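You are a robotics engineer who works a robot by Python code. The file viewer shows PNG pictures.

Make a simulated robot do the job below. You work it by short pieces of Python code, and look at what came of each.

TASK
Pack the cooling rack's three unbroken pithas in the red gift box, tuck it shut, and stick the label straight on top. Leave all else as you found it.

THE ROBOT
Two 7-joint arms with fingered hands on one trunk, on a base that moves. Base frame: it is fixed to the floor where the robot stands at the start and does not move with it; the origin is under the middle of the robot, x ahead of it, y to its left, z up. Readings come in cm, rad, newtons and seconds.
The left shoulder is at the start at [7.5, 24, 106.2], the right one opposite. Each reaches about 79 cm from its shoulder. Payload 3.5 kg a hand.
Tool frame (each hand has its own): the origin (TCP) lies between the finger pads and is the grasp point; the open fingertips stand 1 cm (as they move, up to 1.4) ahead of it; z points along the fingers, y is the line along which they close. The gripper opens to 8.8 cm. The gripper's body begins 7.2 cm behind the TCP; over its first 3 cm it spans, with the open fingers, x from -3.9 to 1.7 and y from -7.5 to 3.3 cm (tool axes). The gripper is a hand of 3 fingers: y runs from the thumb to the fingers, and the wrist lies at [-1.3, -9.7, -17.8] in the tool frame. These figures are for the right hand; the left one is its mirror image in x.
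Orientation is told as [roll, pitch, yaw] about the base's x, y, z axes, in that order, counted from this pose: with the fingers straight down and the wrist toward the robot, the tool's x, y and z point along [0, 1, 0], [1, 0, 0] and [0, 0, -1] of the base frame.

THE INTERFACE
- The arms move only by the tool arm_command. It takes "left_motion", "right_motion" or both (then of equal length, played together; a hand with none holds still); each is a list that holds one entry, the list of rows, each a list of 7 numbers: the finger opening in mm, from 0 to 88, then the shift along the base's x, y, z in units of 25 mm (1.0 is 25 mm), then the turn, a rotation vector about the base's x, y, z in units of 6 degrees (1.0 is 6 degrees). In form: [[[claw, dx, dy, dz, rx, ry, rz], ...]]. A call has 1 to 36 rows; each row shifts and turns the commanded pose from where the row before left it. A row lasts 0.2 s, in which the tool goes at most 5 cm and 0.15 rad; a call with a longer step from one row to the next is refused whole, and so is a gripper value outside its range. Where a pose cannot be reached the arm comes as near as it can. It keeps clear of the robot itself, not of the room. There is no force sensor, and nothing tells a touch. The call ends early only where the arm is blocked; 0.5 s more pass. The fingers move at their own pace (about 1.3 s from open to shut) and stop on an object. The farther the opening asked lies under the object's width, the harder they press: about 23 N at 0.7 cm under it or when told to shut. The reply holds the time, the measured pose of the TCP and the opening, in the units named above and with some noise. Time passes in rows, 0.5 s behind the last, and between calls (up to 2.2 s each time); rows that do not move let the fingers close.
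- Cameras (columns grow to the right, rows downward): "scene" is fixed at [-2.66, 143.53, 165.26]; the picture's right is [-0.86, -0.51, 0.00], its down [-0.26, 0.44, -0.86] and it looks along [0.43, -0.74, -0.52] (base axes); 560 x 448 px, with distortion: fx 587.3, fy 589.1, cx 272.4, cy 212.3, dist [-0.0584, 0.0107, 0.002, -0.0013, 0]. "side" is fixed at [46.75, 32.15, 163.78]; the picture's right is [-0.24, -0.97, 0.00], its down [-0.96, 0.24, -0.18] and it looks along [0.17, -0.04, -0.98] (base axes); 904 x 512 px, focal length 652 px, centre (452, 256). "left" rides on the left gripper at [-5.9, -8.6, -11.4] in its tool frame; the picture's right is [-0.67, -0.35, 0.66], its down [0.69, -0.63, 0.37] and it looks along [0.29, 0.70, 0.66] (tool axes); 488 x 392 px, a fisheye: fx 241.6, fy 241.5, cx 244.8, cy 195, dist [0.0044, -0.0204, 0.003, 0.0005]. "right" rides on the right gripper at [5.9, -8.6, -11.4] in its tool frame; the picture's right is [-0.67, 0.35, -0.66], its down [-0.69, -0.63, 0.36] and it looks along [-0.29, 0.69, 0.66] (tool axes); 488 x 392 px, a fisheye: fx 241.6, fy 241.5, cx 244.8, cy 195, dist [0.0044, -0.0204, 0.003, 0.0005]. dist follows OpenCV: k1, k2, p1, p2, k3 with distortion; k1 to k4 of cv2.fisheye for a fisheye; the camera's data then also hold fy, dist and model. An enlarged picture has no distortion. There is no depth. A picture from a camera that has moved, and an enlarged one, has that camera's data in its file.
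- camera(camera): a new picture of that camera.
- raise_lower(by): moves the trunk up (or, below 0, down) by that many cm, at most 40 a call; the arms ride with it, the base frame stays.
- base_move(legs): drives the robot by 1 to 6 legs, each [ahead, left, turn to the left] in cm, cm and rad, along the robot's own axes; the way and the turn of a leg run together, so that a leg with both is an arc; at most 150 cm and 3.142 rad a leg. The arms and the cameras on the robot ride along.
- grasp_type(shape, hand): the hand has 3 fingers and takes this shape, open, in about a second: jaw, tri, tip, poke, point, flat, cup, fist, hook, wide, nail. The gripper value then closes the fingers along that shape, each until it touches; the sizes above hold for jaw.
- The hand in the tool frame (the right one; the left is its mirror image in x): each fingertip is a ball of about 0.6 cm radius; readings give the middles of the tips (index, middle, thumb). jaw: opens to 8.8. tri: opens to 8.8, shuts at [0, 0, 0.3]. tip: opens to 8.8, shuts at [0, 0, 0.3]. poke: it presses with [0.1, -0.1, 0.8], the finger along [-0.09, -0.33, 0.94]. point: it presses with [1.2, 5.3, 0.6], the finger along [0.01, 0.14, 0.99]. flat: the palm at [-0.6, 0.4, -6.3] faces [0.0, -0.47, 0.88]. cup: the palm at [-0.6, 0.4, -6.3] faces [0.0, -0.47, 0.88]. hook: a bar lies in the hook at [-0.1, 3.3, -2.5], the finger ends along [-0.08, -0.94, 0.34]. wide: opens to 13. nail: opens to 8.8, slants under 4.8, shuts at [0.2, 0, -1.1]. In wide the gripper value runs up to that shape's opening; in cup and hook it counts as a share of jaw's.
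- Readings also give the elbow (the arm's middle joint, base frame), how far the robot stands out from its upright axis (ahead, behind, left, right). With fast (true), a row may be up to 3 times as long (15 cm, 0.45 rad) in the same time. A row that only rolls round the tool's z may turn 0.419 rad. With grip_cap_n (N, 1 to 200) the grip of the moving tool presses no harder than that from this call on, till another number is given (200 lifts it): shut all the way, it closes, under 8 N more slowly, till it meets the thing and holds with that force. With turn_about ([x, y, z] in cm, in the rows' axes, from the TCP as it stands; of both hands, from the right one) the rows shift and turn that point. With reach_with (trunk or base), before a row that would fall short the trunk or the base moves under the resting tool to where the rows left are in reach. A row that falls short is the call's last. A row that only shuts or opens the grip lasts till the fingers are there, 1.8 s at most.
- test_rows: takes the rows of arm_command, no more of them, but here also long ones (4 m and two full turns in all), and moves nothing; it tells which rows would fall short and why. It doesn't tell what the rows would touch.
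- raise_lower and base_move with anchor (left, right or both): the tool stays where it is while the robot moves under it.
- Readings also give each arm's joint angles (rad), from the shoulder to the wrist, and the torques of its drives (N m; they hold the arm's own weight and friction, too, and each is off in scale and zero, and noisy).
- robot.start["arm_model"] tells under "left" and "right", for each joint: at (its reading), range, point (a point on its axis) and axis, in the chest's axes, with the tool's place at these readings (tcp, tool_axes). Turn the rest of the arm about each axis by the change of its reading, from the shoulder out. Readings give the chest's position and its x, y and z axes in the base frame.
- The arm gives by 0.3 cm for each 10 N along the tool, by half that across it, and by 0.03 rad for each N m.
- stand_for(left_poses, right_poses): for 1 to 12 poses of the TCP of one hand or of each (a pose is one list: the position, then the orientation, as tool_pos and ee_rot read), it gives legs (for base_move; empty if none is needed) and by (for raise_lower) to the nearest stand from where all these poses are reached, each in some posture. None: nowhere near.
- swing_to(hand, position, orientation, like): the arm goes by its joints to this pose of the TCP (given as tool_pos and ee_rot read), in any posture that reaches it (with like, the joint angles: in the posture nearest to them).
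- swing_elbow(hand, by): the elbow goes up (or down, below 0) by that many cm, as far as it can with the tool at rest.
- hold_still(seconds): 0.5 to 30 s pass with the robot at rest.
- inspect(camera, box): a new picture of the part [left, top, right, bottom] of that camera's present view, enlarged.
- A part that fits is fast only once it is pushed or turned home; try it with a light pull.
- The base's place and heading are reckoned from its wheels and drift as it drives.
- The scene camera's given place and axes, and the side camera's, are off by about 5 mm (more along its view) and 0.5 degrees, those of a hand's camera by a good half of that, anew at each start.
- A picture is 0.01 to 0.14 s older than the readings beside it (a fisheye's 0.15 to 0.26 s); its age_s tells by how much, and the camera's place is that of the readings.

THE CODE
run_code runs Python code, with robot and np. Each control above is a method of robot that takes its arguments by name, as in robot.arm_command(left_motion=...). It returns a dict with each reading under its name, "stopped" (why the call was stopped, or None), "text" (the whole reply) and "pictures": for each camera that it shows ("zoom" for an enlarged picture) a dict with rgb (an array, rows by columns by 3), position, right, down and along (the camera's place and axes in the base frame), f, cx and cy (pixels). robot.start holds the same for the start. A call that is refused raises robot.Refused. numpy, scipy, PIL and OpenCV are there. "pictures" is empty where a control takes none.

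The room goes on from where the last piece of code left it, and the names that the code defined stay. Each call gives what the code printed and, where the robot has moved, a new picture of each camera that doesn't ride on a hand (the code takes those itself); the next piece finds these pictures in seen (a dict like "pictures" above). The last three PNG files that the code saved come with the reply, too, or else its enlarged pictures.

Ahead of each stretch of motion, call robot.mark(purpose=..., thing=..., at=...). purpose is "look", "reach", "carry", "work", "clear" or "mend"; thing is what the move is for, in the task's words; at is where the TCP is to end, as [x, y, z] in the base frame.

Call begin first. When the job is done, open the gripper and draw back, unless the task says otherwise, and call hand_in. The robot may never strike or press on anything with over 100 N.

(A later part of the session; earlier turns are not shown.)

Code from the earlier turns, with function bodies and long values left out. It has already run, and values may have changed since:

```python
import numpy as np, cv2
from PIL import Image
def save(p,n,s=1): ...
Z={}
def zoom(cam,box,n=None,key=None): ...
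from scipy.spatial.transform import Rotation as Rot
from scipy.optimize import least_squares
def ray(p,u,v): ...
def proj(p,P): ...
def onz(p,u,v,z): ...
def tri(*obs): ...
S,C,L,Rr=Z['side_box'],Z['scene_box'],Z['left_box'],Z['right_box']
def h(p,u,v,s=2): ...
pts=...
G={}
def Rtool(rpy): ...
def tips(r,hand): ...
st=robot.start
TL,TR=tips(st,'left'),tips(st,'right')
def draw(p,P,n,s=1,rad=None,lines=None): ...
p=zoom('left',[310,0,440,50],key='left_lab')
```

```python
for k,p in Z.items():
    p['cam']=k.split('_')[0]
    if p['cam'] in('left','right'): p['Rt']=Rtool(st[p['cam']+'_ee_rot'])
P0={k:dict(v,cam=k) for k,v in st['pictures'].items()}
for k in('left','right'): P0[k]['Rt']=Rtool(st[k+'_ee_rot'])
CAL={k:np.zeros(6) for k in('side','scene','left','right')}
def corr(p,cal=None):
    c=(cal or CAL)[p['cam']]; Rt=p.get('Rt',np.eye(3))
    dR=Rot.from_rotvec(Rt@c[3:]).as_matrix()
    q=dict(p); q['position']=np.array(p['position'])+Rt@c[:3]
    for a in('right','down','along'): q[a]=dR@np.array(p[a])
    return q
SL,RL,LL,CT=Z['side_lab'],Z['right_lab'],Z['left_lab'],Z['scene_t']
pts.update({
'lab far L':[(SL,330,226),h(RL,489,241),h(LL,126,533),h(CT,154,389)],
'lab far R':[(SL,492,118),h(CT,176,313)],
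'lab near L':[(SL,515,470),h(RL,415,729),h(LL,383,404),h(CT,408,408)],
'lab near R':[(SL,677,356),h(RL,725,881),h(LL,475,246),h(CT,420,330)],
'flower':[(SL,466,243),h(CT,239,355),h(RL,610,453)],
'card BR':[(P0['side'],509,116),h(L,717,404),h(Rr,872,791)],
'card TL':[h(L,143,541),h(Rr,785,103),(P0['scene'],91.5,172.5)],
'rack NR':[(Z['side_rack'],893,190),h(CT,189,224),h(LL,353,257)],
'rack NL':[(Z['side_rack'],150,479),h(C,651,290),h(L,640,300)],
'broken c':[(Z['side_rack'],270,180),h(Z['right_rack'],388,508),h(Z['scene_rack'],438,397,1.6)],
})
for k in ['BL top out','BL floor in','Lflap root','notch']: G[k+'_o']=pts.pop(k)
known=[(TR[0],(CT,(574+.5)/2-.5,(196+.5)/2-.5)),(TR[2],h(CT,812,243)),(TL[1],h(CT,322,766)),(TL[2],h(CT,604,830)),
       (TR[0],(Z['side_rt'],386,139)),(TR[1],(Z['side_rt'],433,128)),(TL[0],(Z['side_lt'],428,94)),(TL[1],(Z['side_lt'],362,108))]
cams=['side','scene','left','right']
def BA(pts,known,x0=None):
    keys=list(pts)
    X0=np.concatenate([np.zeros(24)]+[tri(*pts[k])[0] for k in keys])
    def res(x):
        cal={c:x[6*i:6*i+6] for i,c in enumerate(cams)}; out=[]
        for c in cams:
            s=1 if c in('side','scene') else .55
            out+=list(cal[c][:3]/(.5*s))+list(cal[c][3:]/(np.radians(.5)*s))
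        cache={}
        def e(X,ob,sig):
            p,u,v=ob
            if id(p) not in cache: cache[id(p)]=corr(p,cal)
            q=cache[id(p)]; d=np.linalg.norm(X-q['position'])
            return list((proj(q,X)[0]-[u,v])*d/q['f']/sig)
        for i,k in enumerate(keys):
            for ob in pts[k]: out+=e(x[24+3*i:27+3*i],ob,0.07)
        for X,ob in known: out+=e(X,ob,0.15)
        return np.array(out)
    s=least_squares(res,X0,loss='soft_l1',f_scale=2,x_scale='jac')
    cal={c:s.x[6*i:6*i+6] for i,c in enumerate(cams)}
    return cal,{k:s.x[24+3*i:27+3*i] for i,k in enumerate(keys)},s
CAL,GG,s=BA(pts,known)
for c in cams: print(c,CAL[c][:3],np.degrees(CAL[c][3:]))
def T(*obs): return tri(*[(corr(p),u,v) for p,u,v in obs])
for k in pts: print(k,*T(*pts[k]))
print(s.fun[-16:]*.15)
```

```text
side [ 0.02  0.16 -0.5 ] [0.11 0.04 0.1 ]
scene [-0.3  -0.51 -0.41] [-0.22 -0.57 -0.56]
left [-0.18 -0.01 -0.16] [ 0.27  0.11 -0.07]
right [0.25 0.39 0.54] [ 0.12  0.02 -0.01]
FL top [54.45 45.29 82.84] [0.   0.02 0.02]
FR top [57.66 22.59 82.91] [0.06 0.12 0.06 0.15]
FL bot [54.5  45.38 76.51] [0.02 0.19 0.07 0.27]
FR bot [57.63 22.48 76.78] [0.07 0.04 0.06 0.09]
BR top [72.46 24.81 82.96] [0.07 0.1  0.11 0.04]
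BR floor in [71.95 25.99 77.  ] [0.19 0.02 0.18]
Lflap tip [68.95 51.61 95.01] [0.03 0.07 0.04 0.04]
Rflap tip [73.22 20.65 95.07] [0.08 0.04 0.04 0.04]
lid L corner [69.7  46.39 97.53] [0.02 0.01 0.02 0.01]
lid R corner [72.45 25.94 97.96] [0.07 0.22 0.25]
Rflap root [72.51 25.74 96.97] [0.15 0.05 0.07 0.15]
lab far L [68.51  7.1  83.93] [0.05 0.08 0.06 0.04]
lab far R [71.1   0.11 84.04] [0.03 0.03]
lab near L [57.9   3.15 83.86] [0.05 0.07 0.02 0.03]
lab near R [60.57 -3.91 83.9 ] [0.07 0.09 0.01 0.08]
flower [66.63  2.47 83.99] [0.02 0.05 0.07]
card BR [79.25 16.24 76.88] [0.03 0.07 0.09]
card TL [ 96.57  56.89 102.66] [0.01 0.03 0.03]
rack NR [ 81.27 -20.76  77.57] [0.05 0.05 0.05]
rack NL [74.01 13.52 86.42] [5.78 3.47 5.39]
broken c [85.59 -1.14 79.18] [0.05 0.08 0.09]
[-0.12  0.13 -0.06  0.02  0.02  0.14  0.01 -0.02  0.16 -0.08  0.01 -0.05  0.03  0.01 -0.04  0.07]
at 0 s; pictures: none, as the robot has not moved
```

```python
pts['rack NL']=pts['rack NL'][:2]
pts['rack FL']=[h(L,637,303),h(Z['right_rack'],339,101)]
pts['pNR']=[(Z['side_rack'],637,44),h(Z['scene_rack'],561,254,1.6)]
CAL,GG,s=BA(pts,known)
for c in cams: print(c,CAL[c][:3],np.degrees(CAL[c][3:]))
for k in pts: print(k,*T(*pts[k]))
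zt=76.65
print('FL pitha',T(h(Z['right_rack'],452,281),h(L,712,210)))
print('FR pitha',T(h(Z['scene_rack'],226,190,1.6),h(L,810,74),h(Z['right_rack'],641,490)))
sd=corr(P0['side'])
for n,(u,v) in dict(tNL=(192,438),tNR=(838,176),tFL=(71,57),cardBL=(214,169)).items(): print(n,onz(sd,u,v,zt))
Sc=corr(S)
for n,(u,v) in dict(FLo=(384,486),FLi=(396,478),FRo=(724,351),FRi=(709,352),BRo=(634,141),BRi=(624,146),BLo=(302,267),BLi=(315,264)).items(): print(n,onz(Sc,u,v,82.9))
SLc=corr(SL)
for n,(u,v) in dict(dFL=(243,205),dFR=(488,38),dNR=(662,260),dNL=(415,431),plateL=(449,436),plateR=(661,289)).items(): print(n,onz(SLc,u,v,83.8))
```

```text
side [-0.16  0.1  -0.25] [ 0.16 -0.11  0.15]
scene [-0.35 -0.14 -0.14] [-0.21 -0.48 -0.55]
left [-0.14 -0.04 -0.15] [ 0.32  0.11 -0.08]
right [0.19 0.38 0.5 ] [ 0.17  0.   -0.03]
FL top [54.49 45.37 82.73] [0.01 0.02 0.03]
FR top [57.74 22.57 82.79] [0.06 0.12 0.05 0.14]
FL bot [54.54 45.46 76.38] [0.04 0.18 0.07 0.26]
FR bot [57.71 22.46 76.62] [0.06 0.06 0.05 0.07]
BR top [72.61 24.81 82.82] [0.07 0.09 0.11 0.02]
BR floor in [72.1  25.99 76.83] [0.19 0.03 0.19]
Lflap tip [69.05 51.72 94.94] [0.02 0.07 0.04 0.05]
Rflap tip [73.37 20.62 94.99] [0.07 0.05 0.03 0.03]
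lid L corner [69.81 46.49 97.47] [0.02 0.01 0.03 0.  ]
lid R corner [72.59 25.94 97.88] [0.07 0.24 0.26]
Rflap root [72.65 25.74 96.9 ] [0.13 0.07 0.06 0.16]
lab far L [68.66  7.   83.78] [0.03 0.07 0.06 0.02]
lab far R [71.28 -0.06 83.85] [0.01 0.01]
lab near L [58.    3.02 83.72] [0.05 0.07 0.02 0.03]
lab near R [60.69 -4.08 83.75] [0.07 0.09 0.02 0.07]
flower [66.77  2.34 83.83] [0.03 0.04 0.06]
card BR [79.5  16.19 76.66] [0.04 0.07 0.11]
card TL [ 96.77  57.02 102.58] [0.   0.02 0.02]
rack NR [ 81.53 -21.04  77.33] [0.07 0.04 0.03]
rack NL [77.89  4.44 77.32] [0.01 0.01]
broken c [85.85 -1.3  78.97] [0.05 0.1  0.12]
rack FL [106.58   8.09  77.07] [0.01 0.01]
pNR [ 87.71 -13.8   78.9 ] [0.13 0.13]
FL pitha (array([100.13,   0.7 ,  78.95]), array([0.09, 0.09]))
FR pitha (array([101.33, -11.41,  79.12]), array([0.37, 0.54, 0.4 ]))
tNL [46.81 67.05 76.65]
tNR [ 60.14 -25.79  76.65]
tFL [103.32  75.01  76.65]
cardBL [81.84 57.96 76.65]
FLo [54.49 45.34 82.9 ]
FLi [54.79 44.51 82.9 ]
FRo [57.68 22.55 82.9 ]
FRi [57.84 23.49 82.9 ]
BRo [72.59 24.74 82.9 ]
BRi [72.41 25.46 82.9 ]
BLo [69.49 47.57 82.9 ]
BLi [69.48 46.72 82.9 ]
dFL [70.23  9.98 83.8 ]
dFR [74.4  -0.87 83.8 ]
dNR [64.41 -4.61 83.8 ]
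dNL [60.32  6.21 83.8 ]
plateL [59.84  5.05 83.8 ]
plateR [63.34 -4.23 83.8 ]
at 0 s; pictures: none, as the robot has not moved
```

```python
p=zoom('scene',[120,150,215,225],key='scene_card'); save(p,'a.png',1.8)
p=zoom('scene',[330,190,560,448],key='scene_base'); save(p,'b.png',1.8)
p=zoom('side',[500,380,820,512],'c.png',key='side_base')
for z in (10,20,30,40,60,75): print(z,onz(sd,620,437,z),onz(sd,545,490,z))
```

```text
10 [23.94 -1.1  10.  ] [16.88 18.52 10.  ]
20 [25.41  1.07 20.  ] [18.82 19.42 20.  ]
30 [26.89  3.24 30.  ] [20.75 20.31 30.  ]
40 [28.36  5.42 40.  ] [22.69 21.2  40.  ]
60 [31.31  9.76 60.  ] [26.56 22.99 60.  ]
75 [33.53 13.02 75.  ] [29.46 24.33 75.  ]
at 0 s; pictures: a.png, b.png, c.png
```

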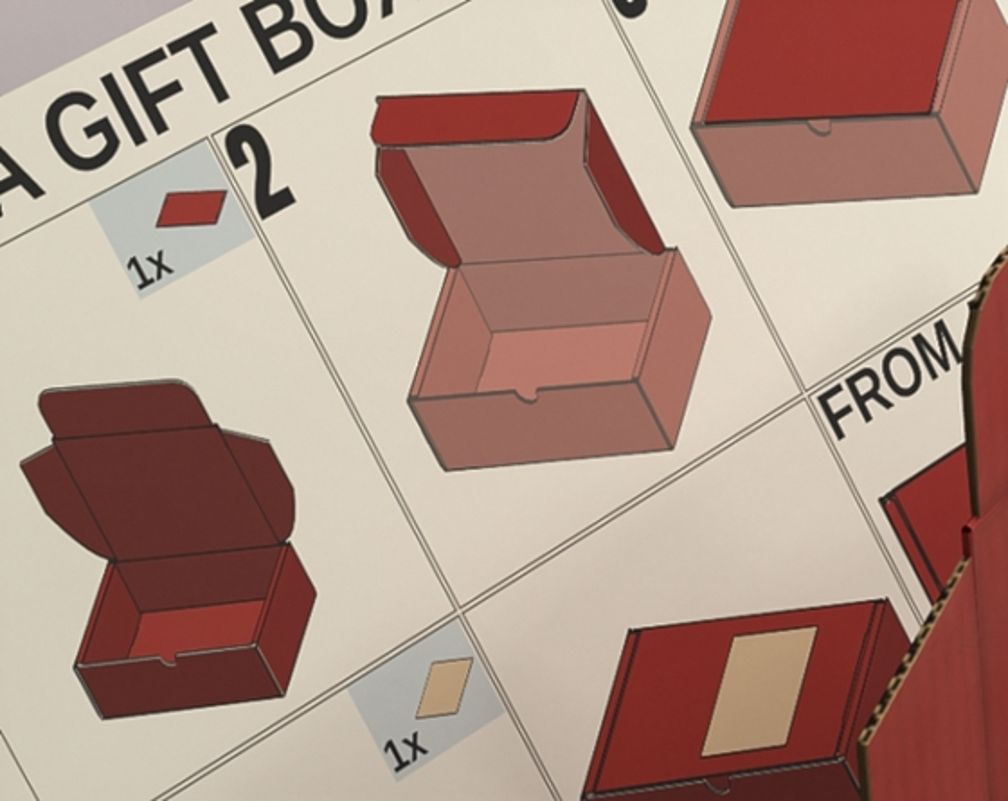

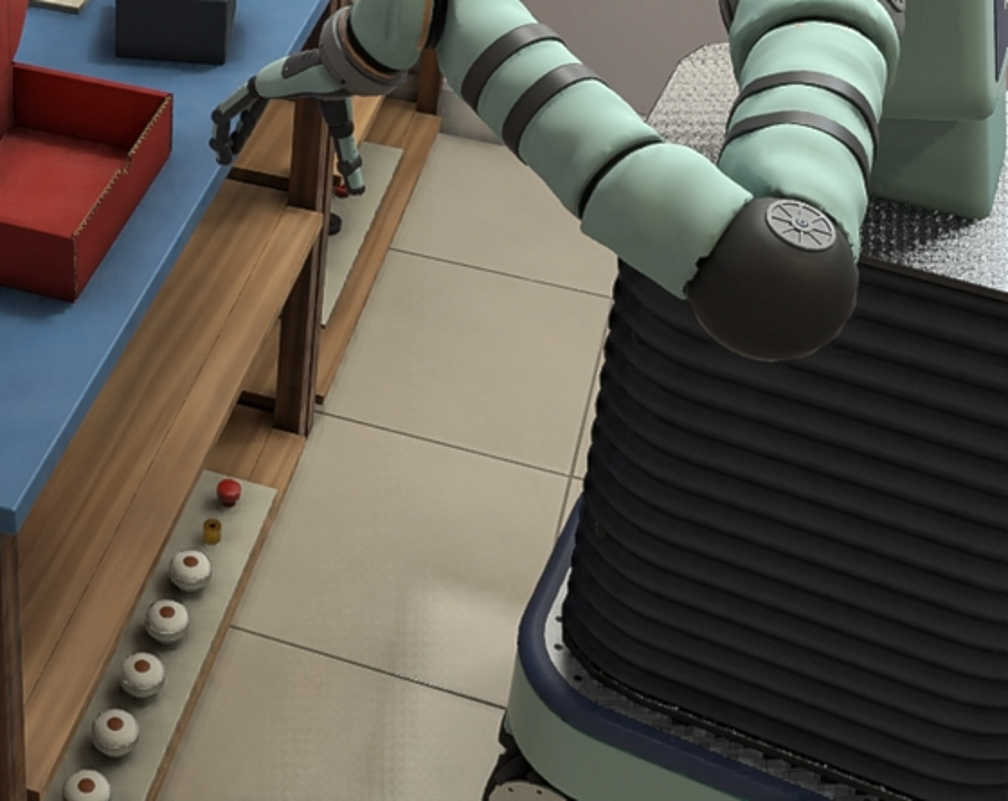

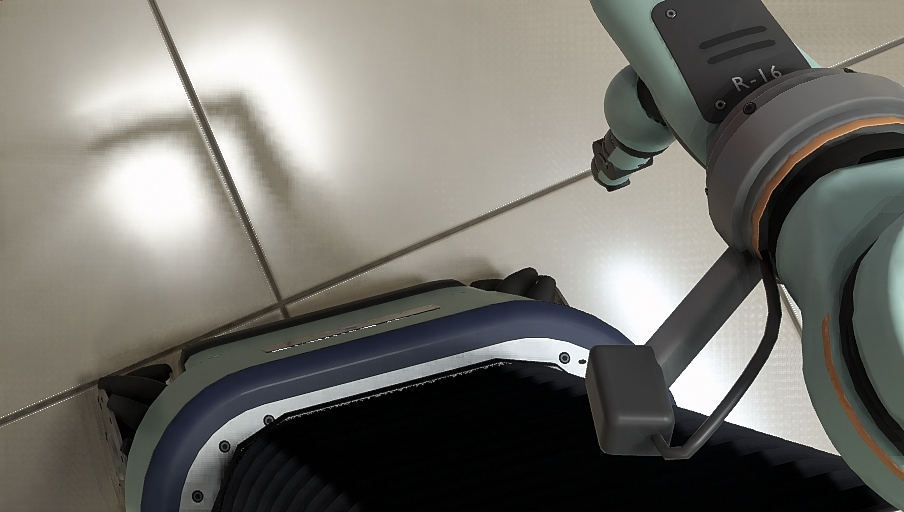

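```python
AM=st['arm_model']
def chest(r): return np.array(r['chest position']),np.array(r['chest axes']).T
def FK(hand,q,ch):
    m=AM[hand]; R=np.eye(3); t=np.zeros(3); P=[];A=[]
    for i in range(7):
        a=np.array(m['axis'][i]);p=np.array(m['point'][i])
        P.append(R@p+t);A.append(R@a)
        Ri=Rot.from_rotvec(a*(q[i]-m['at'][i])).as_matrix()
        t=R@(p-Ri@p)+t;R=R@Ri
    c,Rc=ch
    return c+Rc@(R@np.array(m['tcp'])+t),Rc@R@np.array(m['tool_axes']).T,c+np.array(P)@Rc.T,np.array(A)@Rc.T
for hd in('left','right'):
    p,R,P,A=FK(hd,st[hd+'_joint angles'],chest(st)); print(p,st[hd+'_tool_pos'],'\n',P,np.linalg.norm(P[3]-P[1]),np.linalg.norm(P[5]-P[3]))
poses=[[87.7,-13.8,78.5,0,0,.14],[100.1,.7,78.5,0,0,.14],[101.3,-11.4,78.5,0,0,.14],[64,39,78,0,0,.14],[64,31,78,0,0,.14]]
print(robot.stand_for(right_poses=poses))
```

```text
[38.57 40.39 91.96] [38.72, 40.5, 91.66] 
 [[  8.22  17.3  105.86]
 [  7.49  23.99 106.21]
 [  5.49  32.75 105.24]
 [  3.56  53.87 103.55]
 [ 12.65  51.63 105.64]
 [ 28.81  41.63 109.71]
 [ 32.13  41.63 105.33]] 30.252078764690733 28.731063726662253
[43.74  7.39 98.67] [44.06, 7.7, 98.4] 
 [[  8.23 -17.3  105.86]
 [ 10.21 -22.98 108.9 ]
 [ 17.07 -23.   114.78]
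 [ 33.68 -20.3  127.79]
 [ 35.34 -11.21 125.2 ]
 [ 34.05   6.09 116.45]
 [ 37.36   6.11 112.05]] 30.249535125229343 28.73186103349
{'stopped': None, 'text': 'legs: [[22.5, 7.5, 0.0], [0.0, 0.0, 0.524]]\nby: -10.0', 'legs': [[22.5, 7.5, 0.0], [0.0, 0.0, 0.524]], 'by': -10.0, 'pictures': {}}
at 0 s; pictures: scene, side
```

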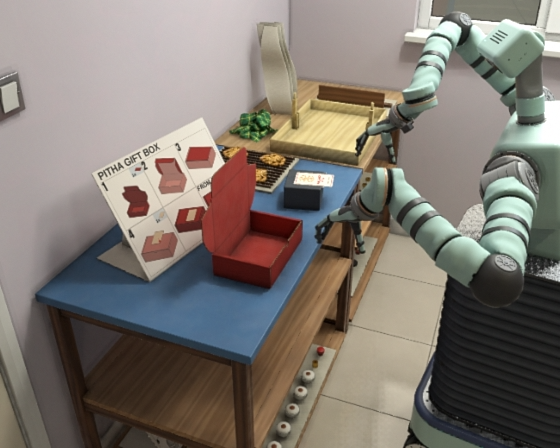

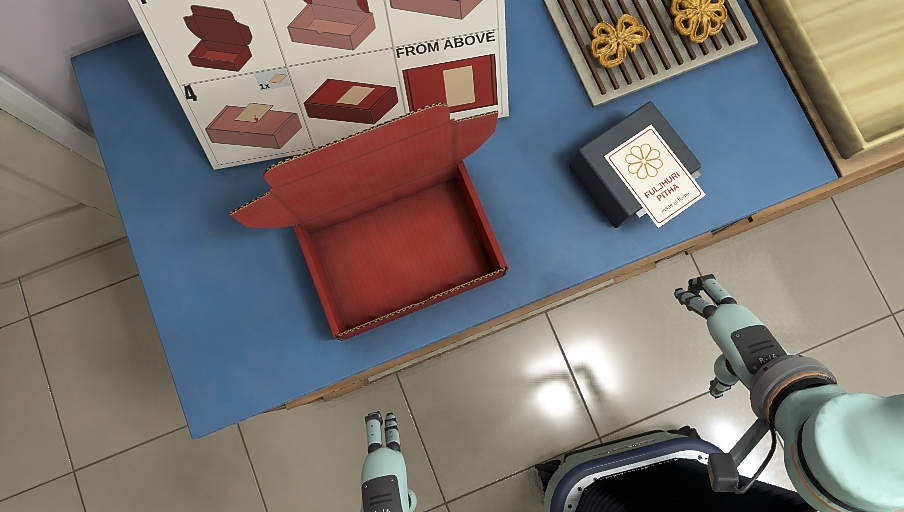

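```python
from scipy.interpolate import PchipInterpolator, CubicHermiteSpline
LAST=dict(st)
def upd(r):
    global LAST
    LAST={**LAST,**{k:v for k,v in r.items() if k!='pictures'}}
    return r
def pose(hand,r=None):
    r=r or LAST
    return np.array(r[hand+'_tool_pos'],float),Rtool(r[hand+'_ee_rot'])
R0=Rtool([0,0,0])
def rpy(R): return Rot.from_matrix(R@R0.T).as_euler('xyz')
def Rz(a): return Rot.from_rotvec([0,0,a]).as_matrix()
def spline(ts,Y):
    Y=np.array(Y,float); ts=np.array(ts,float)
    d=PchipInterpolator(ts,Y).derivative()(ts); d[0]=0; d[-1]=0
    return CubicHermiteSpline(ts,Y,d)(np.arange(0,ts[-1]+1))
def way(p0,R0_,c0,wps):
    # wps: (pos,R,claw,rows) -> list of poses, one a row
    ts=np.concatenate([[0],np.cumsum([w[3] for w in wps])])
    P=spline(ts,[p0]+[w[0] for w in wps])
    V=spline(ts,[np.zeros(3)]+[Rot.from_matrix(w[1]@R0_.T).as_rotvec() for w in wps])
    Cc=np.interp(np.arange(ts[-1]+1),ts,[c0]+[w[2] for w in wps])
    return [(P[i],Rot.from_rotvec(V[i]).as_matrix()@R0_,Cc[i]) for i in range(len(P))]
def torows(ps):
    return [[float(round(b[2],1))]+[float(x) for x in (b[0]-a[0])/2.5]+[float(x) for x in Rot.from_matrix(b[1]@a[1].T).as_rotvec()/np.radians(6)] for a,b in zip(ps[:-1],ps[1:])]
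def lim(rows):
    a=np.array(rows); return len(rows),round(np.linalg.norm(a[:,1:4],axis=1).max()*2.5,2),round(np.linalg.norm(a[:,4:],axis=1).max()*np.radians(6),3)
def as_if(stand,p,R):
    # a pose as it would lie for the robot where it stands now, were it at 'stand'
    x,y,hh=LAST['robot x, y, heading']; Q=Rz(hh-stand[2])
    return Q@(np.array(p)-[stand[0],stand[1],0])+[x,y,0],Q@R
def test(hand,poses,stand=None,c=80):
    ps=[(*pose(hand),c)]+[(*(as_if(stand,p,R) if stand is not None else (np.array(p),R)),c) for p,R in poses]
    return robot.test_rows(**{hand+'_motion':[torows(ps)]})['text']
yb=np.radians(8.2); U=np.array([np.cos(yb),np.sin(yb),0]); Vv=np.array([-np.sin(yb),np.cos(yb),0]); ZZ=np.array([0,0,1.])
Rd=Rz(yb)@R0
cen=np.array([63.6,35.05,0])
for stand in ([24,16,yb],[25,13,yb]):
  print(stand,test('right',[([79,-4,96],Rd),([87.7,-13.8,78.6],Rd),([101.3,-11.4,82],Rd),([101.3,-11.4,78.6],Rd),([100.1,.7,78.6],Rd),([80,5,92],Rd),([63,20,92],Rd),(cen+4.7*Vv+[0,0,90],Rd),(cen+4.7*Vv+[0,0,77.6],Rd)],stand))
sr=corr(Z['side_rack'])
print('bar end top',T((Z['side_rack'],832,170),h(Z['scene_rack'],755,245,1.6)),T((Z['side_rack'],199,416),h(Z['scene_rack'],543,500,1.6)))
for n,(u,v) in dict(a=(500,40),b=(755,70),c=(622,193),d=(530,135),e=(700,155)).items(): print(n,np.linalg.norm(onz(sr,u,v,78.5)-onz(sr,637,44,78.9)))
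```

```text
[24, 16, np.float64(0.143116998663535)] right hand would fall short: row 3, 4, 8 (row 3: joint 7 at its end (1 is at the shoulder); short by 0.9 cm and 0.0 rad; another posture of the arm reaches the last pose; with reach_with the robot looks for a place from which the rows are in reach)
right fingertips at the last pose, as now bent (base frame): [[46.7, 18.0, 77.5], [46.8, 16.6, 77.4], [36.8, 17.5, 77.6]]
[25, 13, np.float64(0.143116998663535)] every row is in reach
right fingertips at the last pose, as now bent (base frame): [[46.2, 21.1, 77.5], [46.3, 19.7, 77.4], [36.3, 20.6, 77.6]]
bar end top (array([ 82.09, -18.58,  78.64]), array([0.06, 0.06])) (array([79.15,  2.7 , 78.24]), array([0.04, 0.04]))
a 4.170623449677238
b 3.8838666249402563
c 4.886403268974634
d 4.4541194751013045
e 4.031768723381394
at 0 s; pictures: scene, side
```

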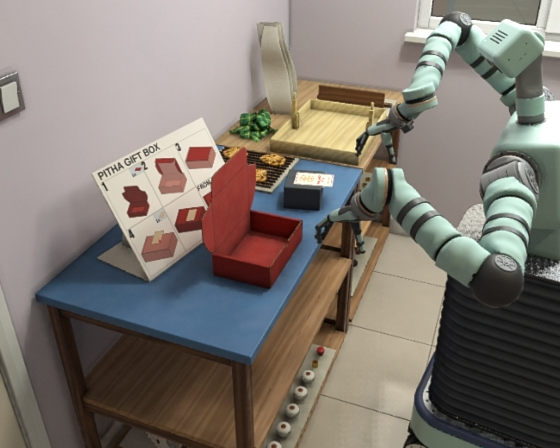

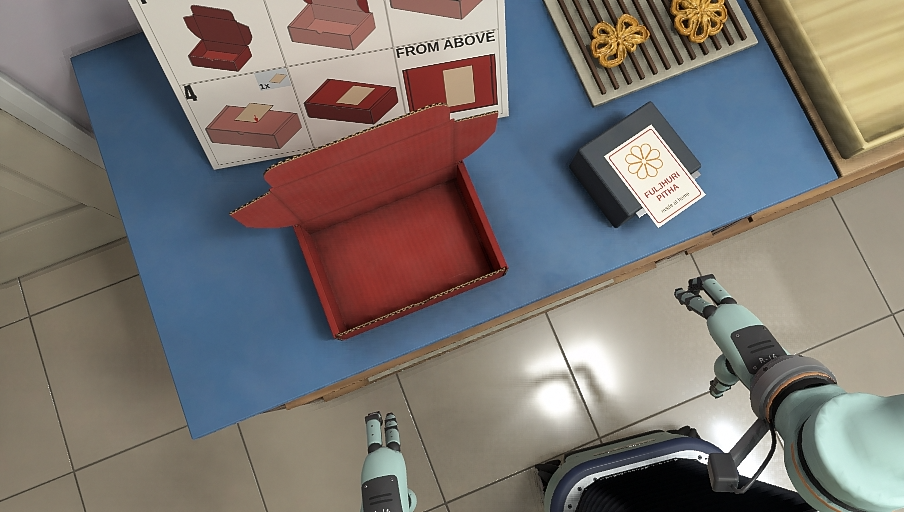

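```python
sc=corr(P0['scene'])
print('posts',onz(sc,297,124,77.5),onz(sc,370,133,77.5),'tray corner',onz(sc,356,164,76.6))
def go(hand,wps,cap=None,c0=None,frm=None,**kw):
    p,R=frm if frm is not None else pose(hand)
    c0=c0 if c0 is not None else CL[hand]
    rows=torows(way(p,R,c0,wps)); n,a,b=lim(rows); assert n<=36 and a<5 and b<.15,(n,a,b)
    if cap: kw['grip_cap_n']=cap
    r=upd(robot.arm_command(**{hand+'_motion':[rows]},**kw)); CL[hand]=wps[-1][2]; CMD[hand]=(np.array(wps[-1][0],float),wps[-1][1])
    rep(hand,r); return r
def rep(hand,r):
    p,R=pose(hand); print(hand,'stopped',r['stopped'],'pos',p,'err',p-CMD[hand][0],'roterr',np.degrees(Rot.from_matrix(R@CMD[hand][1].T).as_rotvec()),'w',r[hand+'_width'],'q',np.array(r[hand+'_joint angles']))
CL={'left':88,'right':88}; CMD={}
def drive(stand):
    x,y,hh=LAST['robot x, y, heading']; th=stand[2]-hh
    d=Rz(-hh)[:2,:2]@(np.array(stand[:2])-[x,y])
    if abs(th)>1e-3: d=np.linalg.solve(np.array([[np.sin(th),-(1-np.cos(th))],[1-np.cos(th),np.sin(th)]])/th,d)
    return upd(robot.base_move(legs=[[float(d[0]),float(d[1]),float(th)]]))
stand1=[25,13,yb]
pv=np.array([83,-9,94.]); pr,Rr_=as_if(stand1,pv,Rd); print(pr)
robot.mark(purpose='reach',thing='first unbroken pitha on the cooling rack',at=[87.7,-13.8,78.6])
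r=go('right',[(pr,Rr_,88,13)])
print(r['text'])
```

```text
posts [ 96.65 -48.31  77.5 ] [ 68.29 -54.03  77.5 ] tray corner [ 63.13 -28.27  76.6 ]
[ 54.26 -30.25  94.  ]
right stopped None pos [ 53.85 -30.46  94.27] err [-0.41 -0.21  0.27] roterr [-0.11  0.23  0.11] w 8.77 q [ 2.3   1.61 -2.1   2.07 -2.11  1.   -2.36]
t: 3.6
left_tool_pos: [38.79, 40.41, 91.65]
left_ee_rot: [-0.002, 0.002, -0.001]
left_width: 8.77
left_shape: jaw
left_fingertips: [[-0.52, 4.98, 0.23], [0.98, 4.99, 0.34], [0.07, -5.02, 0.02]]
left_joint angles: [-0.41, 1.374, 0.827, 2.351, 1.707, -1.456, 0.993]
left_joint torques: [1.68, 7.2, 4.92, 0.04, -0.15, 0.21, 0.04]
left_elbow: [3.36, 53.84, 103.63]
right_tool_pos: [53.85, -30.46, 94.27]
right_ee_rot: [-0.002, 0.004, -0.001]
right_width: 8.77
right_shape: jaw
right_fingertips: [[0.5, 4.93, 0.23], [-0.88, 4.92, 0.2], [-0.03, -5.03, 0.13]]
right_joint angles: [2.3, 1.609, -2.1, 2.068, -2.114, 0.997, -2.363]
right_joint torques: [8.05, -1.25, 4.78, -2.4, -0.4, -0.26, -0.11]
right_elbow: [22.01, -48.43, 120.07]
right joints allow a turn about the tool's z of: [5.585, -0.349]
trunk travel left (down, up): [-15.0, 30.5]
robot x, y, heading: [0.08, -0.04, -0.003]
stands out: [60.4, 23.4, 60.5, 56.2]
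chest position: [4.64, -0.02, 106.65]
chest axes: [[0.9697, -0.0001, -0.2443], [0.0, 1.0, -0.0003], [0.2443, 0.0003, 0.9697]]
at 4 s; pictures: scene, side
```

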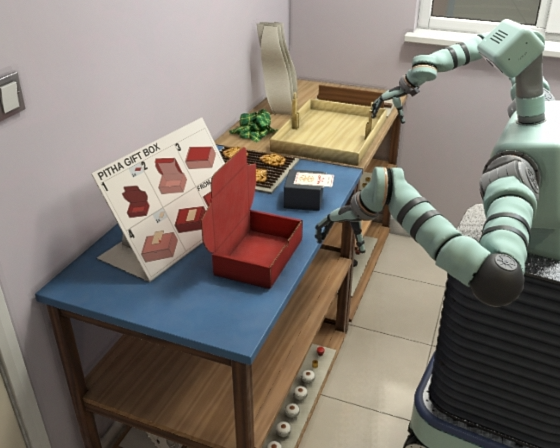

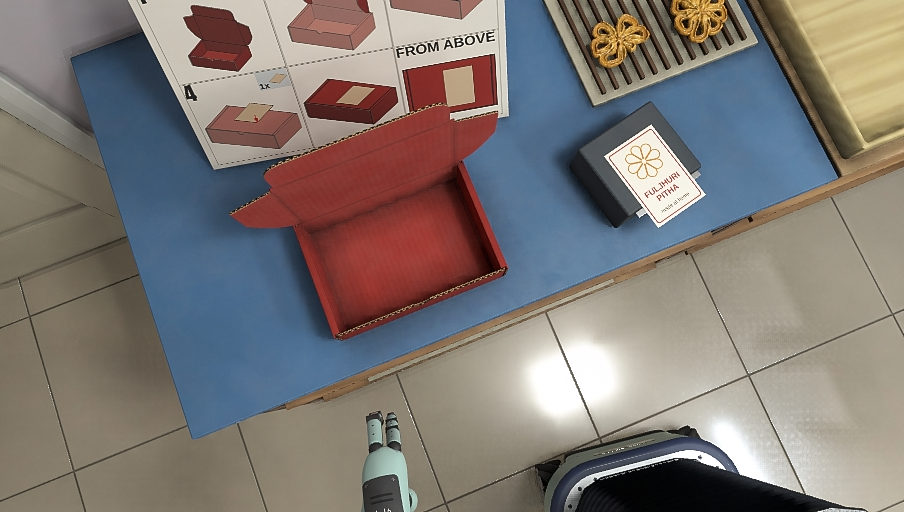

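```python
r=drive(stand1); print(r['text'])
r=upd(robot.grasp_type(shape='wide',hand='right')); print(r['right_fingertips'],r['right_width'],r['right_tool_pos']); CL['right']=130
def pic(cam,box=None):
    r=robot.inspect(camera=cam,box=box) if box else robot.camera(camera=cam)
    p=dict(r['pictures']['zoom' if box else cam],cam=cam)
    if cam in('left','right'): p['Rt']=Rtool(r.get(cam+'_ee_rot',LAST[cam+'_ee_rot']))
    return p
p=pic('right'); save(p,'a.png',2); Z['right_v1']=p
print(robot.camera(camera='right').keys())
```

```text
t: 6.0
left_tool_pos: [57.46, 58.92, 91.55]
left_ee_rot: [-0.001, 0.005, 0.145]
left_width: 8.77
left_shape: jaw
left_fingertips: [[-0.52, 4.98, 0.23], [0.98, 4.99, 0.34], [0.07, -5.02, 0.02]]
left_joint angles: [-0.41, 1.375, 0.826, 2.351, 1.707, -1.456, 0.993]
left_joint torques: [1.32, 6.92, 5.25, 0.55, -0.09, 0.12, 0.07]
left_elbow: [20.52, 66.97, 103.74]
right_tool_pos: [82.84, -9.04, 94.04]
right_ee_rot: [-0.002, 0.006, 0.147]
right_width: 8.77
right_shape: jaw
right_fingertips: [[0.5, 4.93, 0.23], [-0.88, 4.92, 0.2], [-0.03, -5.03, 0.13]]
right_joint angles: [2.299, 1.607, -2.1, 2.066, -2.112, 0.995, -2.363]
right_joint torques: [8.48, -0.76, 4.96, -2.28, -0.48, -0.21, -0.07]
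right_elbow: [53.81, -31.51, 119.92]
trunk travel left (down, up): [-15.0, 30.4]
robot x, y, heading: [24.84, 13.24, 0.147]
stands out: [60.6, 26.1, 60.5, 56.2]
chest position: [29.58, 14.05, 106.65]
chest axes: [[0.959, 0.1412, -0.2457], [-0.1458, 0.9893, -0.0007], [0.2429, 0.0365, 0.9694]]
[[0.56, 6.86, -1.0], [-0.84, 6.74, -0.93], [-0.16, -6.95, -1.18]] 12.73 [82.69, -9.09, 94.09]
dict_keys(['stopped', 'text', 'taken', 'pictures'])
at 7 s; pictures: scene, side, a.png
```

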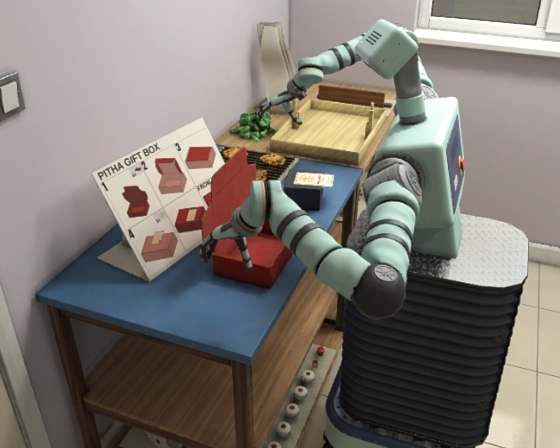

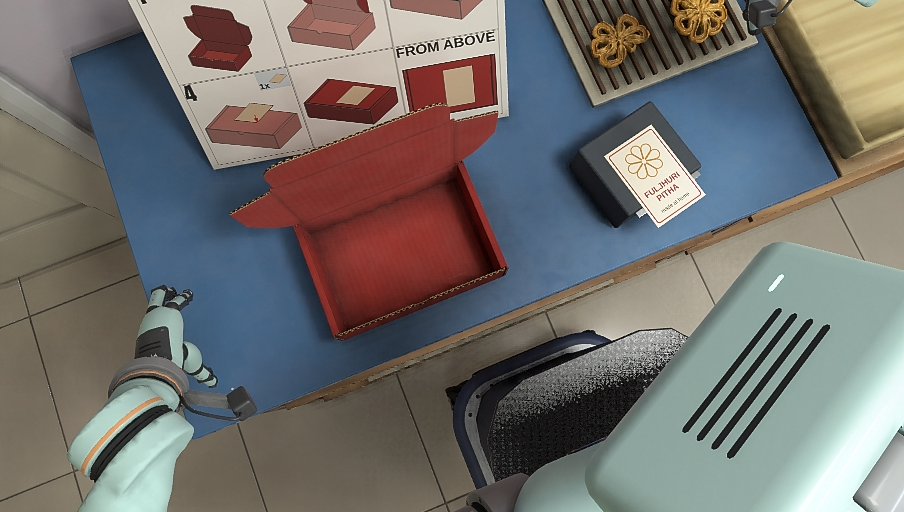

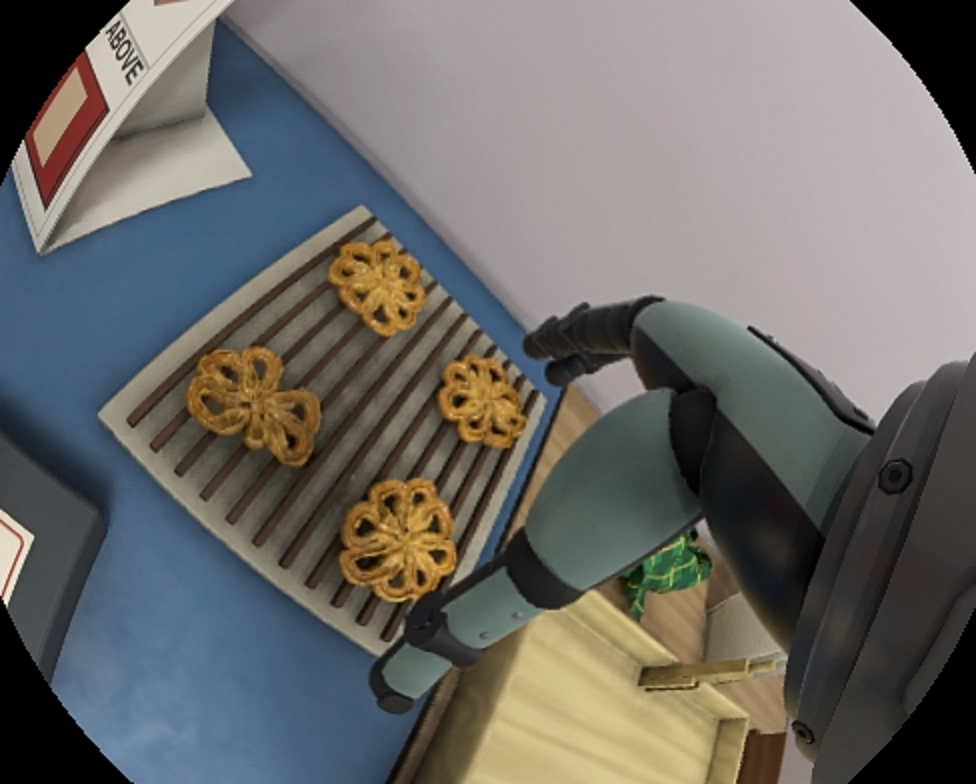

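```python
def ortho(p,c,half,z,n=None,ppc=25,yaw=0,grid=2):
    N=int(2*half*ppc); j,i=np.meshgrid(np.arange(N),np.arange(N))
    Q=Rz(yaw); X=np.stack([half-i/ppc,half-j/ppc,0*i],-1).reshape(-1,3)@Q.T+[c[0],c[1],z]
    uv=proj(p,X).reshape(N,N,2).astype(np.float32)
    im=cv2.remap(p['rgb'],uv[...,0],uv[...,1],cv2.INTER_CUBIC)
    if grid:
        for k in np.arange(-int(half/grid)*grid,half,grid):
            for m in np.arange(-int(half/grid)*grid,half,grid):
                cv2.drawMarker(im,(int(round((half-m)*ppc)),int(round((half-k)*ppc))),(0,255,0) if (k or m) else (255,0,255),cv2.MARKER_CROSS,7,1)
    if n: Image.fromarray(im).save(n)
    return im
p=pic('right',[40,90,285,335]); Z['right_v1z']=p; save(p,'a.png',2)
ortho(corr(p),[93,-6.5],18,78.8,'b.png',ppc=27)
pw=pic('right'); q=corr(pw)
print(onz(q,98/2,413/2,77.3),GG['rack NL'],onz(q,41/2,254/2,76.66),GG['card BR'],onz(q,362/2,205/2,77.3),GG['rack FL'],onz(q,257/2,404/2,78.97),GG['broken c'],onz(q,399/2,540/2,78.9),GG['pNR'])
pl=pic('left',[150,0,420,230]); Z['left_v1z']=pl; save(pl,'c.png',2)
```

```text
[78.19  4.07 77.3 ] [77.9   4.44 77.32] [79.99 15.85 76.66] [79.49 16.18 76.69] [105.96   7.89  77.3 ] [106.62   8.09  77.05] [85.96 -1.45 78.97] [85.85 -1.31 78.99] [ 87.18 -13.31  78.9 ] [ 87.66 -13.8   78.92]
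at 7 s; pictures: a.png, b.png, c.png
```

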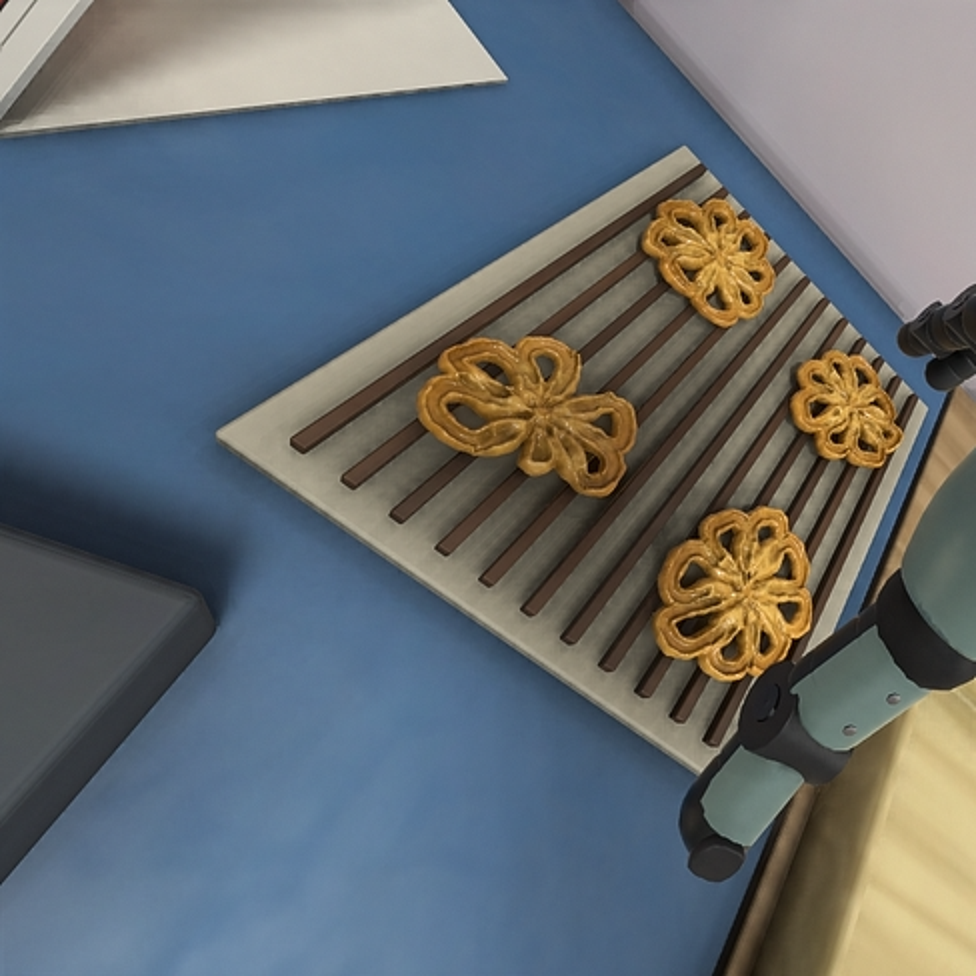

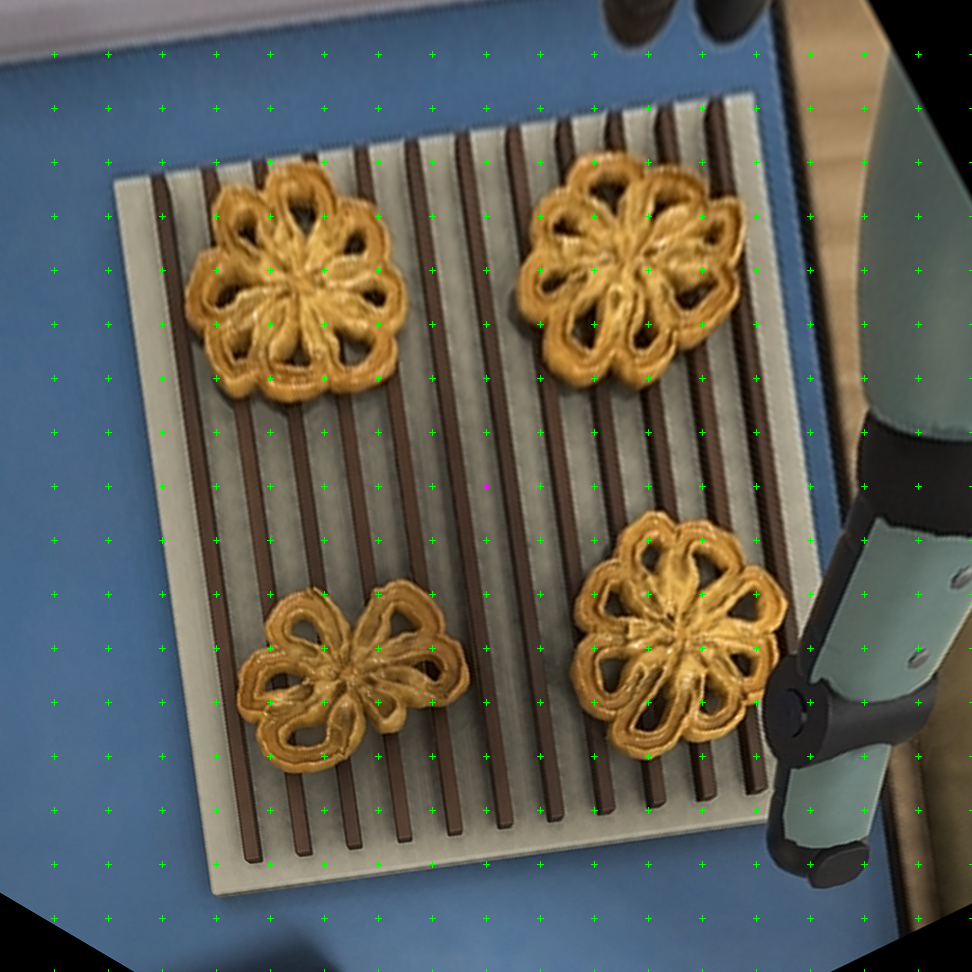

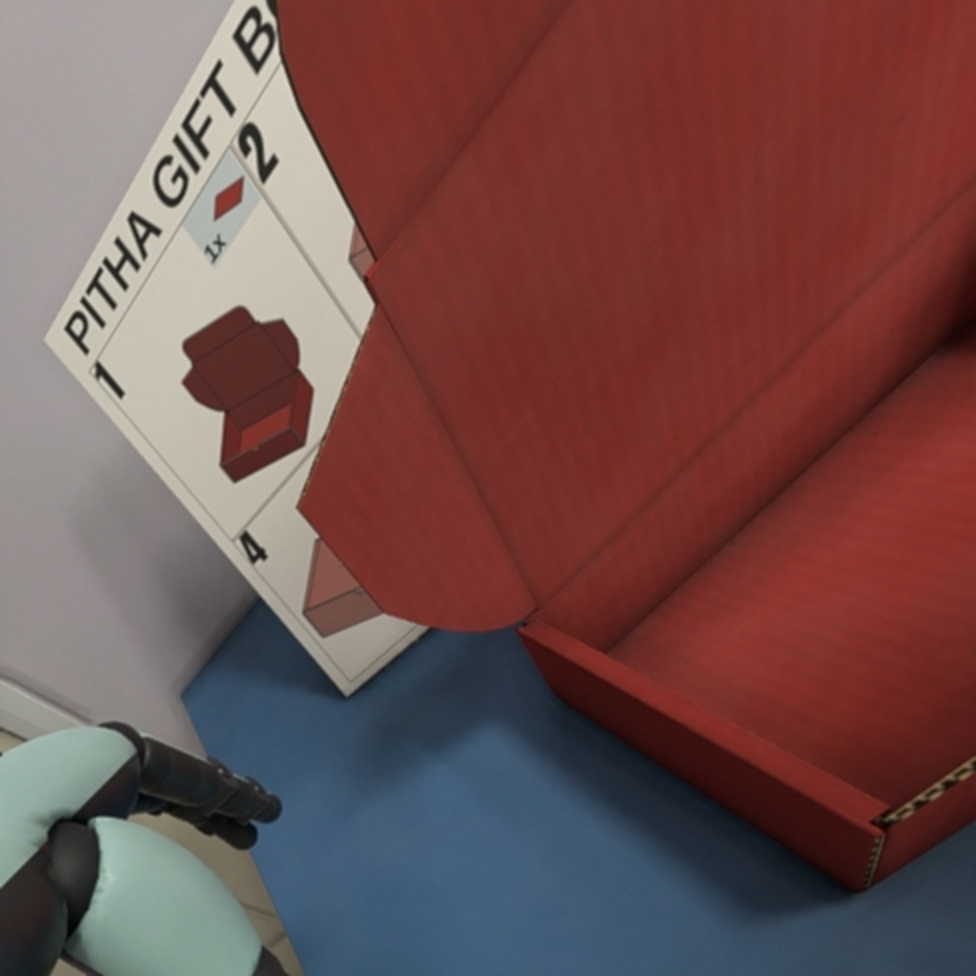

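```python
TL1,TR1=tips(LAST,'left'),tips(LAST,'right')
p=pic('scene',[245,85,325,145]); Z['scene_t1']=p; draw(corr(p),TR1,'a.png',1.6,0.6)
p=pic('scene',[185,215,275,285]); Z['scene_t1l']=p; draw(corr(p),TL1,'b.png',1.6,0.6)
p=pic('side',[110,270,290,410]); Z['side_t1l']=p; draw(corr(p),TL1,'c.png',1,0.6)
print(proj(corr(Z['scene_t1']),TR1)*1.6,proj(corr(Z['scene_t1l']),TL1)*1.6,proj(corr(Z['side_t1l']),TL1))
```

```text
[[150.03 403.17]
 [172.61 389.06]
 [613.62 451.15]] [[223.79 423.77]
 [192.31 464.74]
 [629.35 526.43]] [[403.71  84.97]
 [358.27 103.53]
 [485.37 401.49]]
at 7 s; pictures: a.png, b.png, c.png
```

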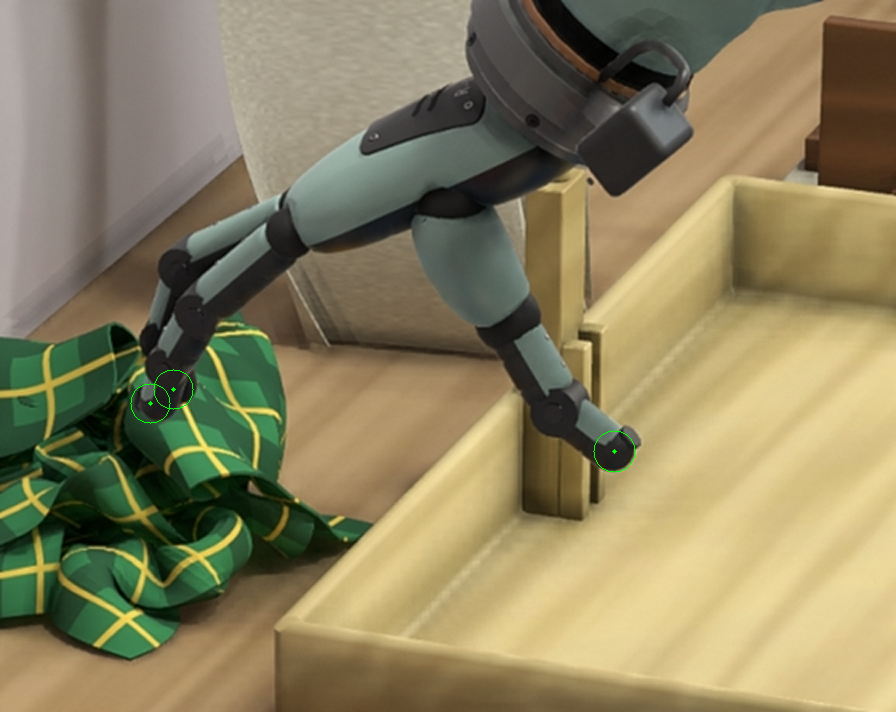

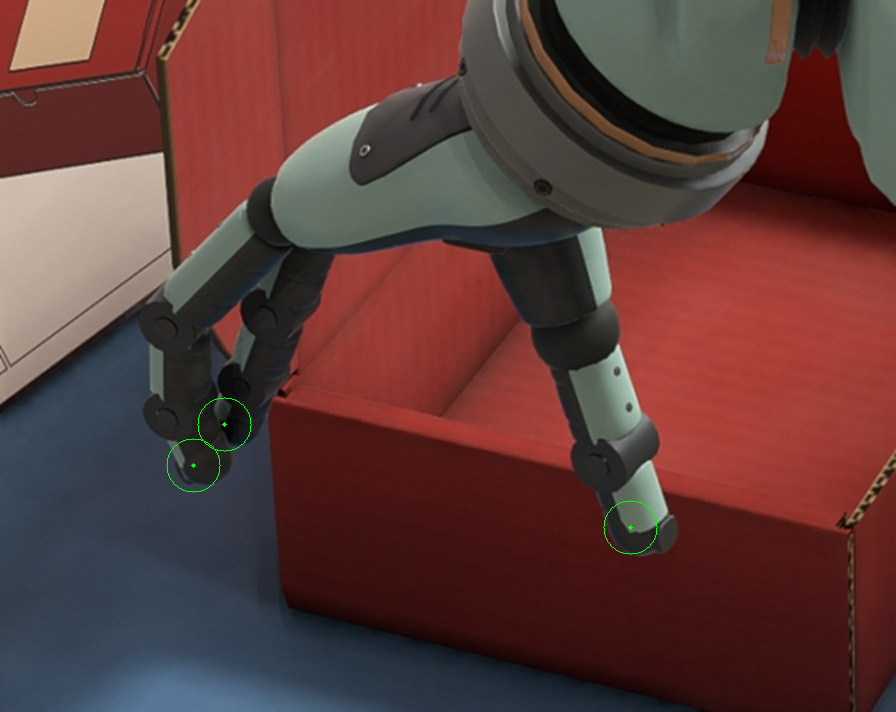

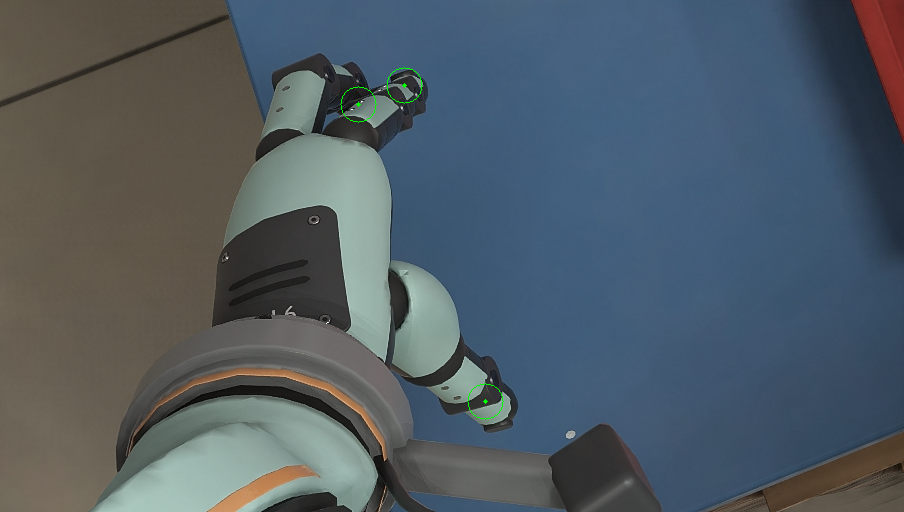

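```python
R1,L1=Z['right_v1z'],Z['left_v1z']; SR=Z['side_rack']
pts['rack NL']+= [h(R1,217,433)]; pts['rack FL']+=[h(R1,685,146)]; pts['broken c']+=[h(R1,542,411)]; pts['pNR']+=[h(R1,746,596)]
pts['pFL']=[h(R1,720,257),h(Z['right_rack'],452,281)]
pts['bar1']=[h(R1,296,440),(SR,199,416)]; pts['bar5']=[h(R1,486,581),(SR,431,327)]; pts['bar9']=[h(R1,643,692),(SR,660,238)]; pts['bar11']=[h(R1,712,741),(SR,775,192)]
pts['Lflap tip']+=[h(L1,297,507)]; pts['FL top']+=[h(L1,877,827)]; pts['FL bot']=[pts['FL bot'][i] for i in (0,2)]+[h(L1,865,892)]
pts['card TL']+=[h(L1,44,340)]; pts['cardBL']=[h(L1,347,697),(P0['side'],214,169),(P0['scene'],150,281)]
pts['lid L corner']+=[h(L1,364,279)]
known2=known+[(TR1[2],h(Z['scene_t1'],615,451,1.6)),(TR1[0],h(Z['scene_t1'],154,402,1.6)),(TL1[1],h(Z['scene_t1l'],203,459,1.6)),(TL1[2],h(Z['scene_t1l'],636,526,1.6)),(TL1[0],(Z['side_t1l'],409,87)),(TL1[2],(Z['side_t1l'],498,405))]
# the start view of the right hand gets a correction of its own
for k in('right_rack','right_box','right_lab'): Z[k]['cam']='right0'
cams=['side','scene','left','right','right0']
def BA(pts,known):
    keys=list(pts); nc=6*len(cams)
    X0=np.concatenate([np.zeros(nc)]+[tri(*pts[k])[0] for k in keys])
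    def res(x):
        cal={c:x[6*i:6*i+6] for i,c in enumerate(cams)}; out=[]
        for c in cams:
            s=1 if c in('side','scene') else .6
            v=cal[c]-(cal['right'] if c=='right0' else 0); s2=s if c!='right0' else .3
            out+=list(v[:3]/(.5*s))+list(v[3:]/(np.radians(.5)*s2))
        cache={}
        def e(X,ob,sig):
            p,u,v=ob
            if id(p) not in cache: cache[id(p)]=corr(p,cal)
            q=cache[id(p)]; d=np.linalg.norm(X-q['position'])
            return list((proj(q,X)[0]-[u,v])*d/q['f']/sig)
        for i,k in enumerate(keys):
            for ob in pts[k]: out+=e(x[nc+3*i:nc+3+3*i],ob,0.07)
        for X,ob in known: out+=e(X,ob,0.15)
        return np.array(out)
    s=least_squares(res,X0,loss='soft_l1',f_scale=2,x_scale='jac',max_nfev=25)
    return {c:s.x[6*i:6*i+6] for i,c in enumerate(cams)},{k:s.x[nc+3*i:nc+3+3*i] for i,k in enumerate(keys)},s
CAL,GG,s=BA(pts,known2)
for c in cams: print(c,CAL[c][:3],np.degrees(CAL[c][3:]))
for k in pts: print(k,*T(*pts[k]))
```

```text
side [0.11 0.02 0.08] [0.27 0.09 0.04]
scene [-0.23  0.51  0.36] [-0.18 -0.36 -0.63]
left [-0.08 -0.15 -0.03] [ 0.22  0.1  -0.04]
right [0.21 0.23 0.25] [ 0.14  0.04 -0.21]
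right0 [0.07 0.41 0.6 ] [ 0.15  0.1  -0.08]
FL top [54.62 45.47 82.6 ] [0.06 0.04 0.07 0.11]
FR top [57.8  22.55 82.65] [0.07 0.1  0.06 0.17]
FL bot [54.63 45.42 76.21] [0.04 0.03 0.05]
FR bot [57.75 22.46 76.48] [0.06 0.05 0.09 0.1 ]
BR top [72.73 24.79 82.69] [0.06 0.09 0.11 0.03]
BR floor in [72.19 26.   76.68] [0.18 0.03 0.18]
Lflap tip [69.23 51.85 94.84] [0.02 0.1  0.06 0.05 0.02]
Rflap tip [73.52 20.57 94.89] [0.07 0.04 0.04 0.04]
lid L corner [70.   46.58 97.39] [0.03 0.03 0.04 0.01 0.01]
lid R corner [72.75 25.91 97.79] [0.08 0.23 0.25]
Rflap root [72.81 25.71 96.81] [0.13 0.05 0.06 0.14]
lab far L [68.71  6.95 83.67] [0.03 0.06 0.06 0.03]
lab far R [71.33 -0.15 83.73] [0.02 0.02]
lab near L [58.    2.97 83.62] [0.04 0.03 0.01 0.03]
lab near R [60.68 -4.13 83.66] [0.05 0.06 0.01 0.07]
flower [66.8   2.29 83.74] [0.04 0.03 0.06]
card BR [79.55 16.16 76.58] [0.04 0.07 0.1 ]
card TL [ 97.06  57.19 102.55] [0.05 0.02 0.03 0.08]
rack NR [ 81.5  -21.11  77.25] [0.04 0.02 0.03]
rack NL [78.04  4.27 77.04] [0.08 0.04 0.05]
broken c [85.95 -1.33 78.87] [0.11 0.08 0.16 0.12]
rack FL [106.29   8.15  77.17] [0.01 0.03 0.03]
pNR [ 87.64 -13.92  78.72] [0.07 0.26 0.22]
pFL [100.83   0.58  78.64] [0.02 0.02]
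bar1 [79.3   2.59 77.96] [0.02 0.02]
bar5 [80.42 -5.35 77.74] [0.03 0.03]
bar9 [ 81.56 -13.18  77.75] [0.01 0.01]
bar11 [ 82.03 -16.96  78.1 ] [0. 0.]
cardBL [81.96 58.06 76.54] [0.02 0.06 0.04]
at 7 s; pictures: none, as the robot has not moved
```

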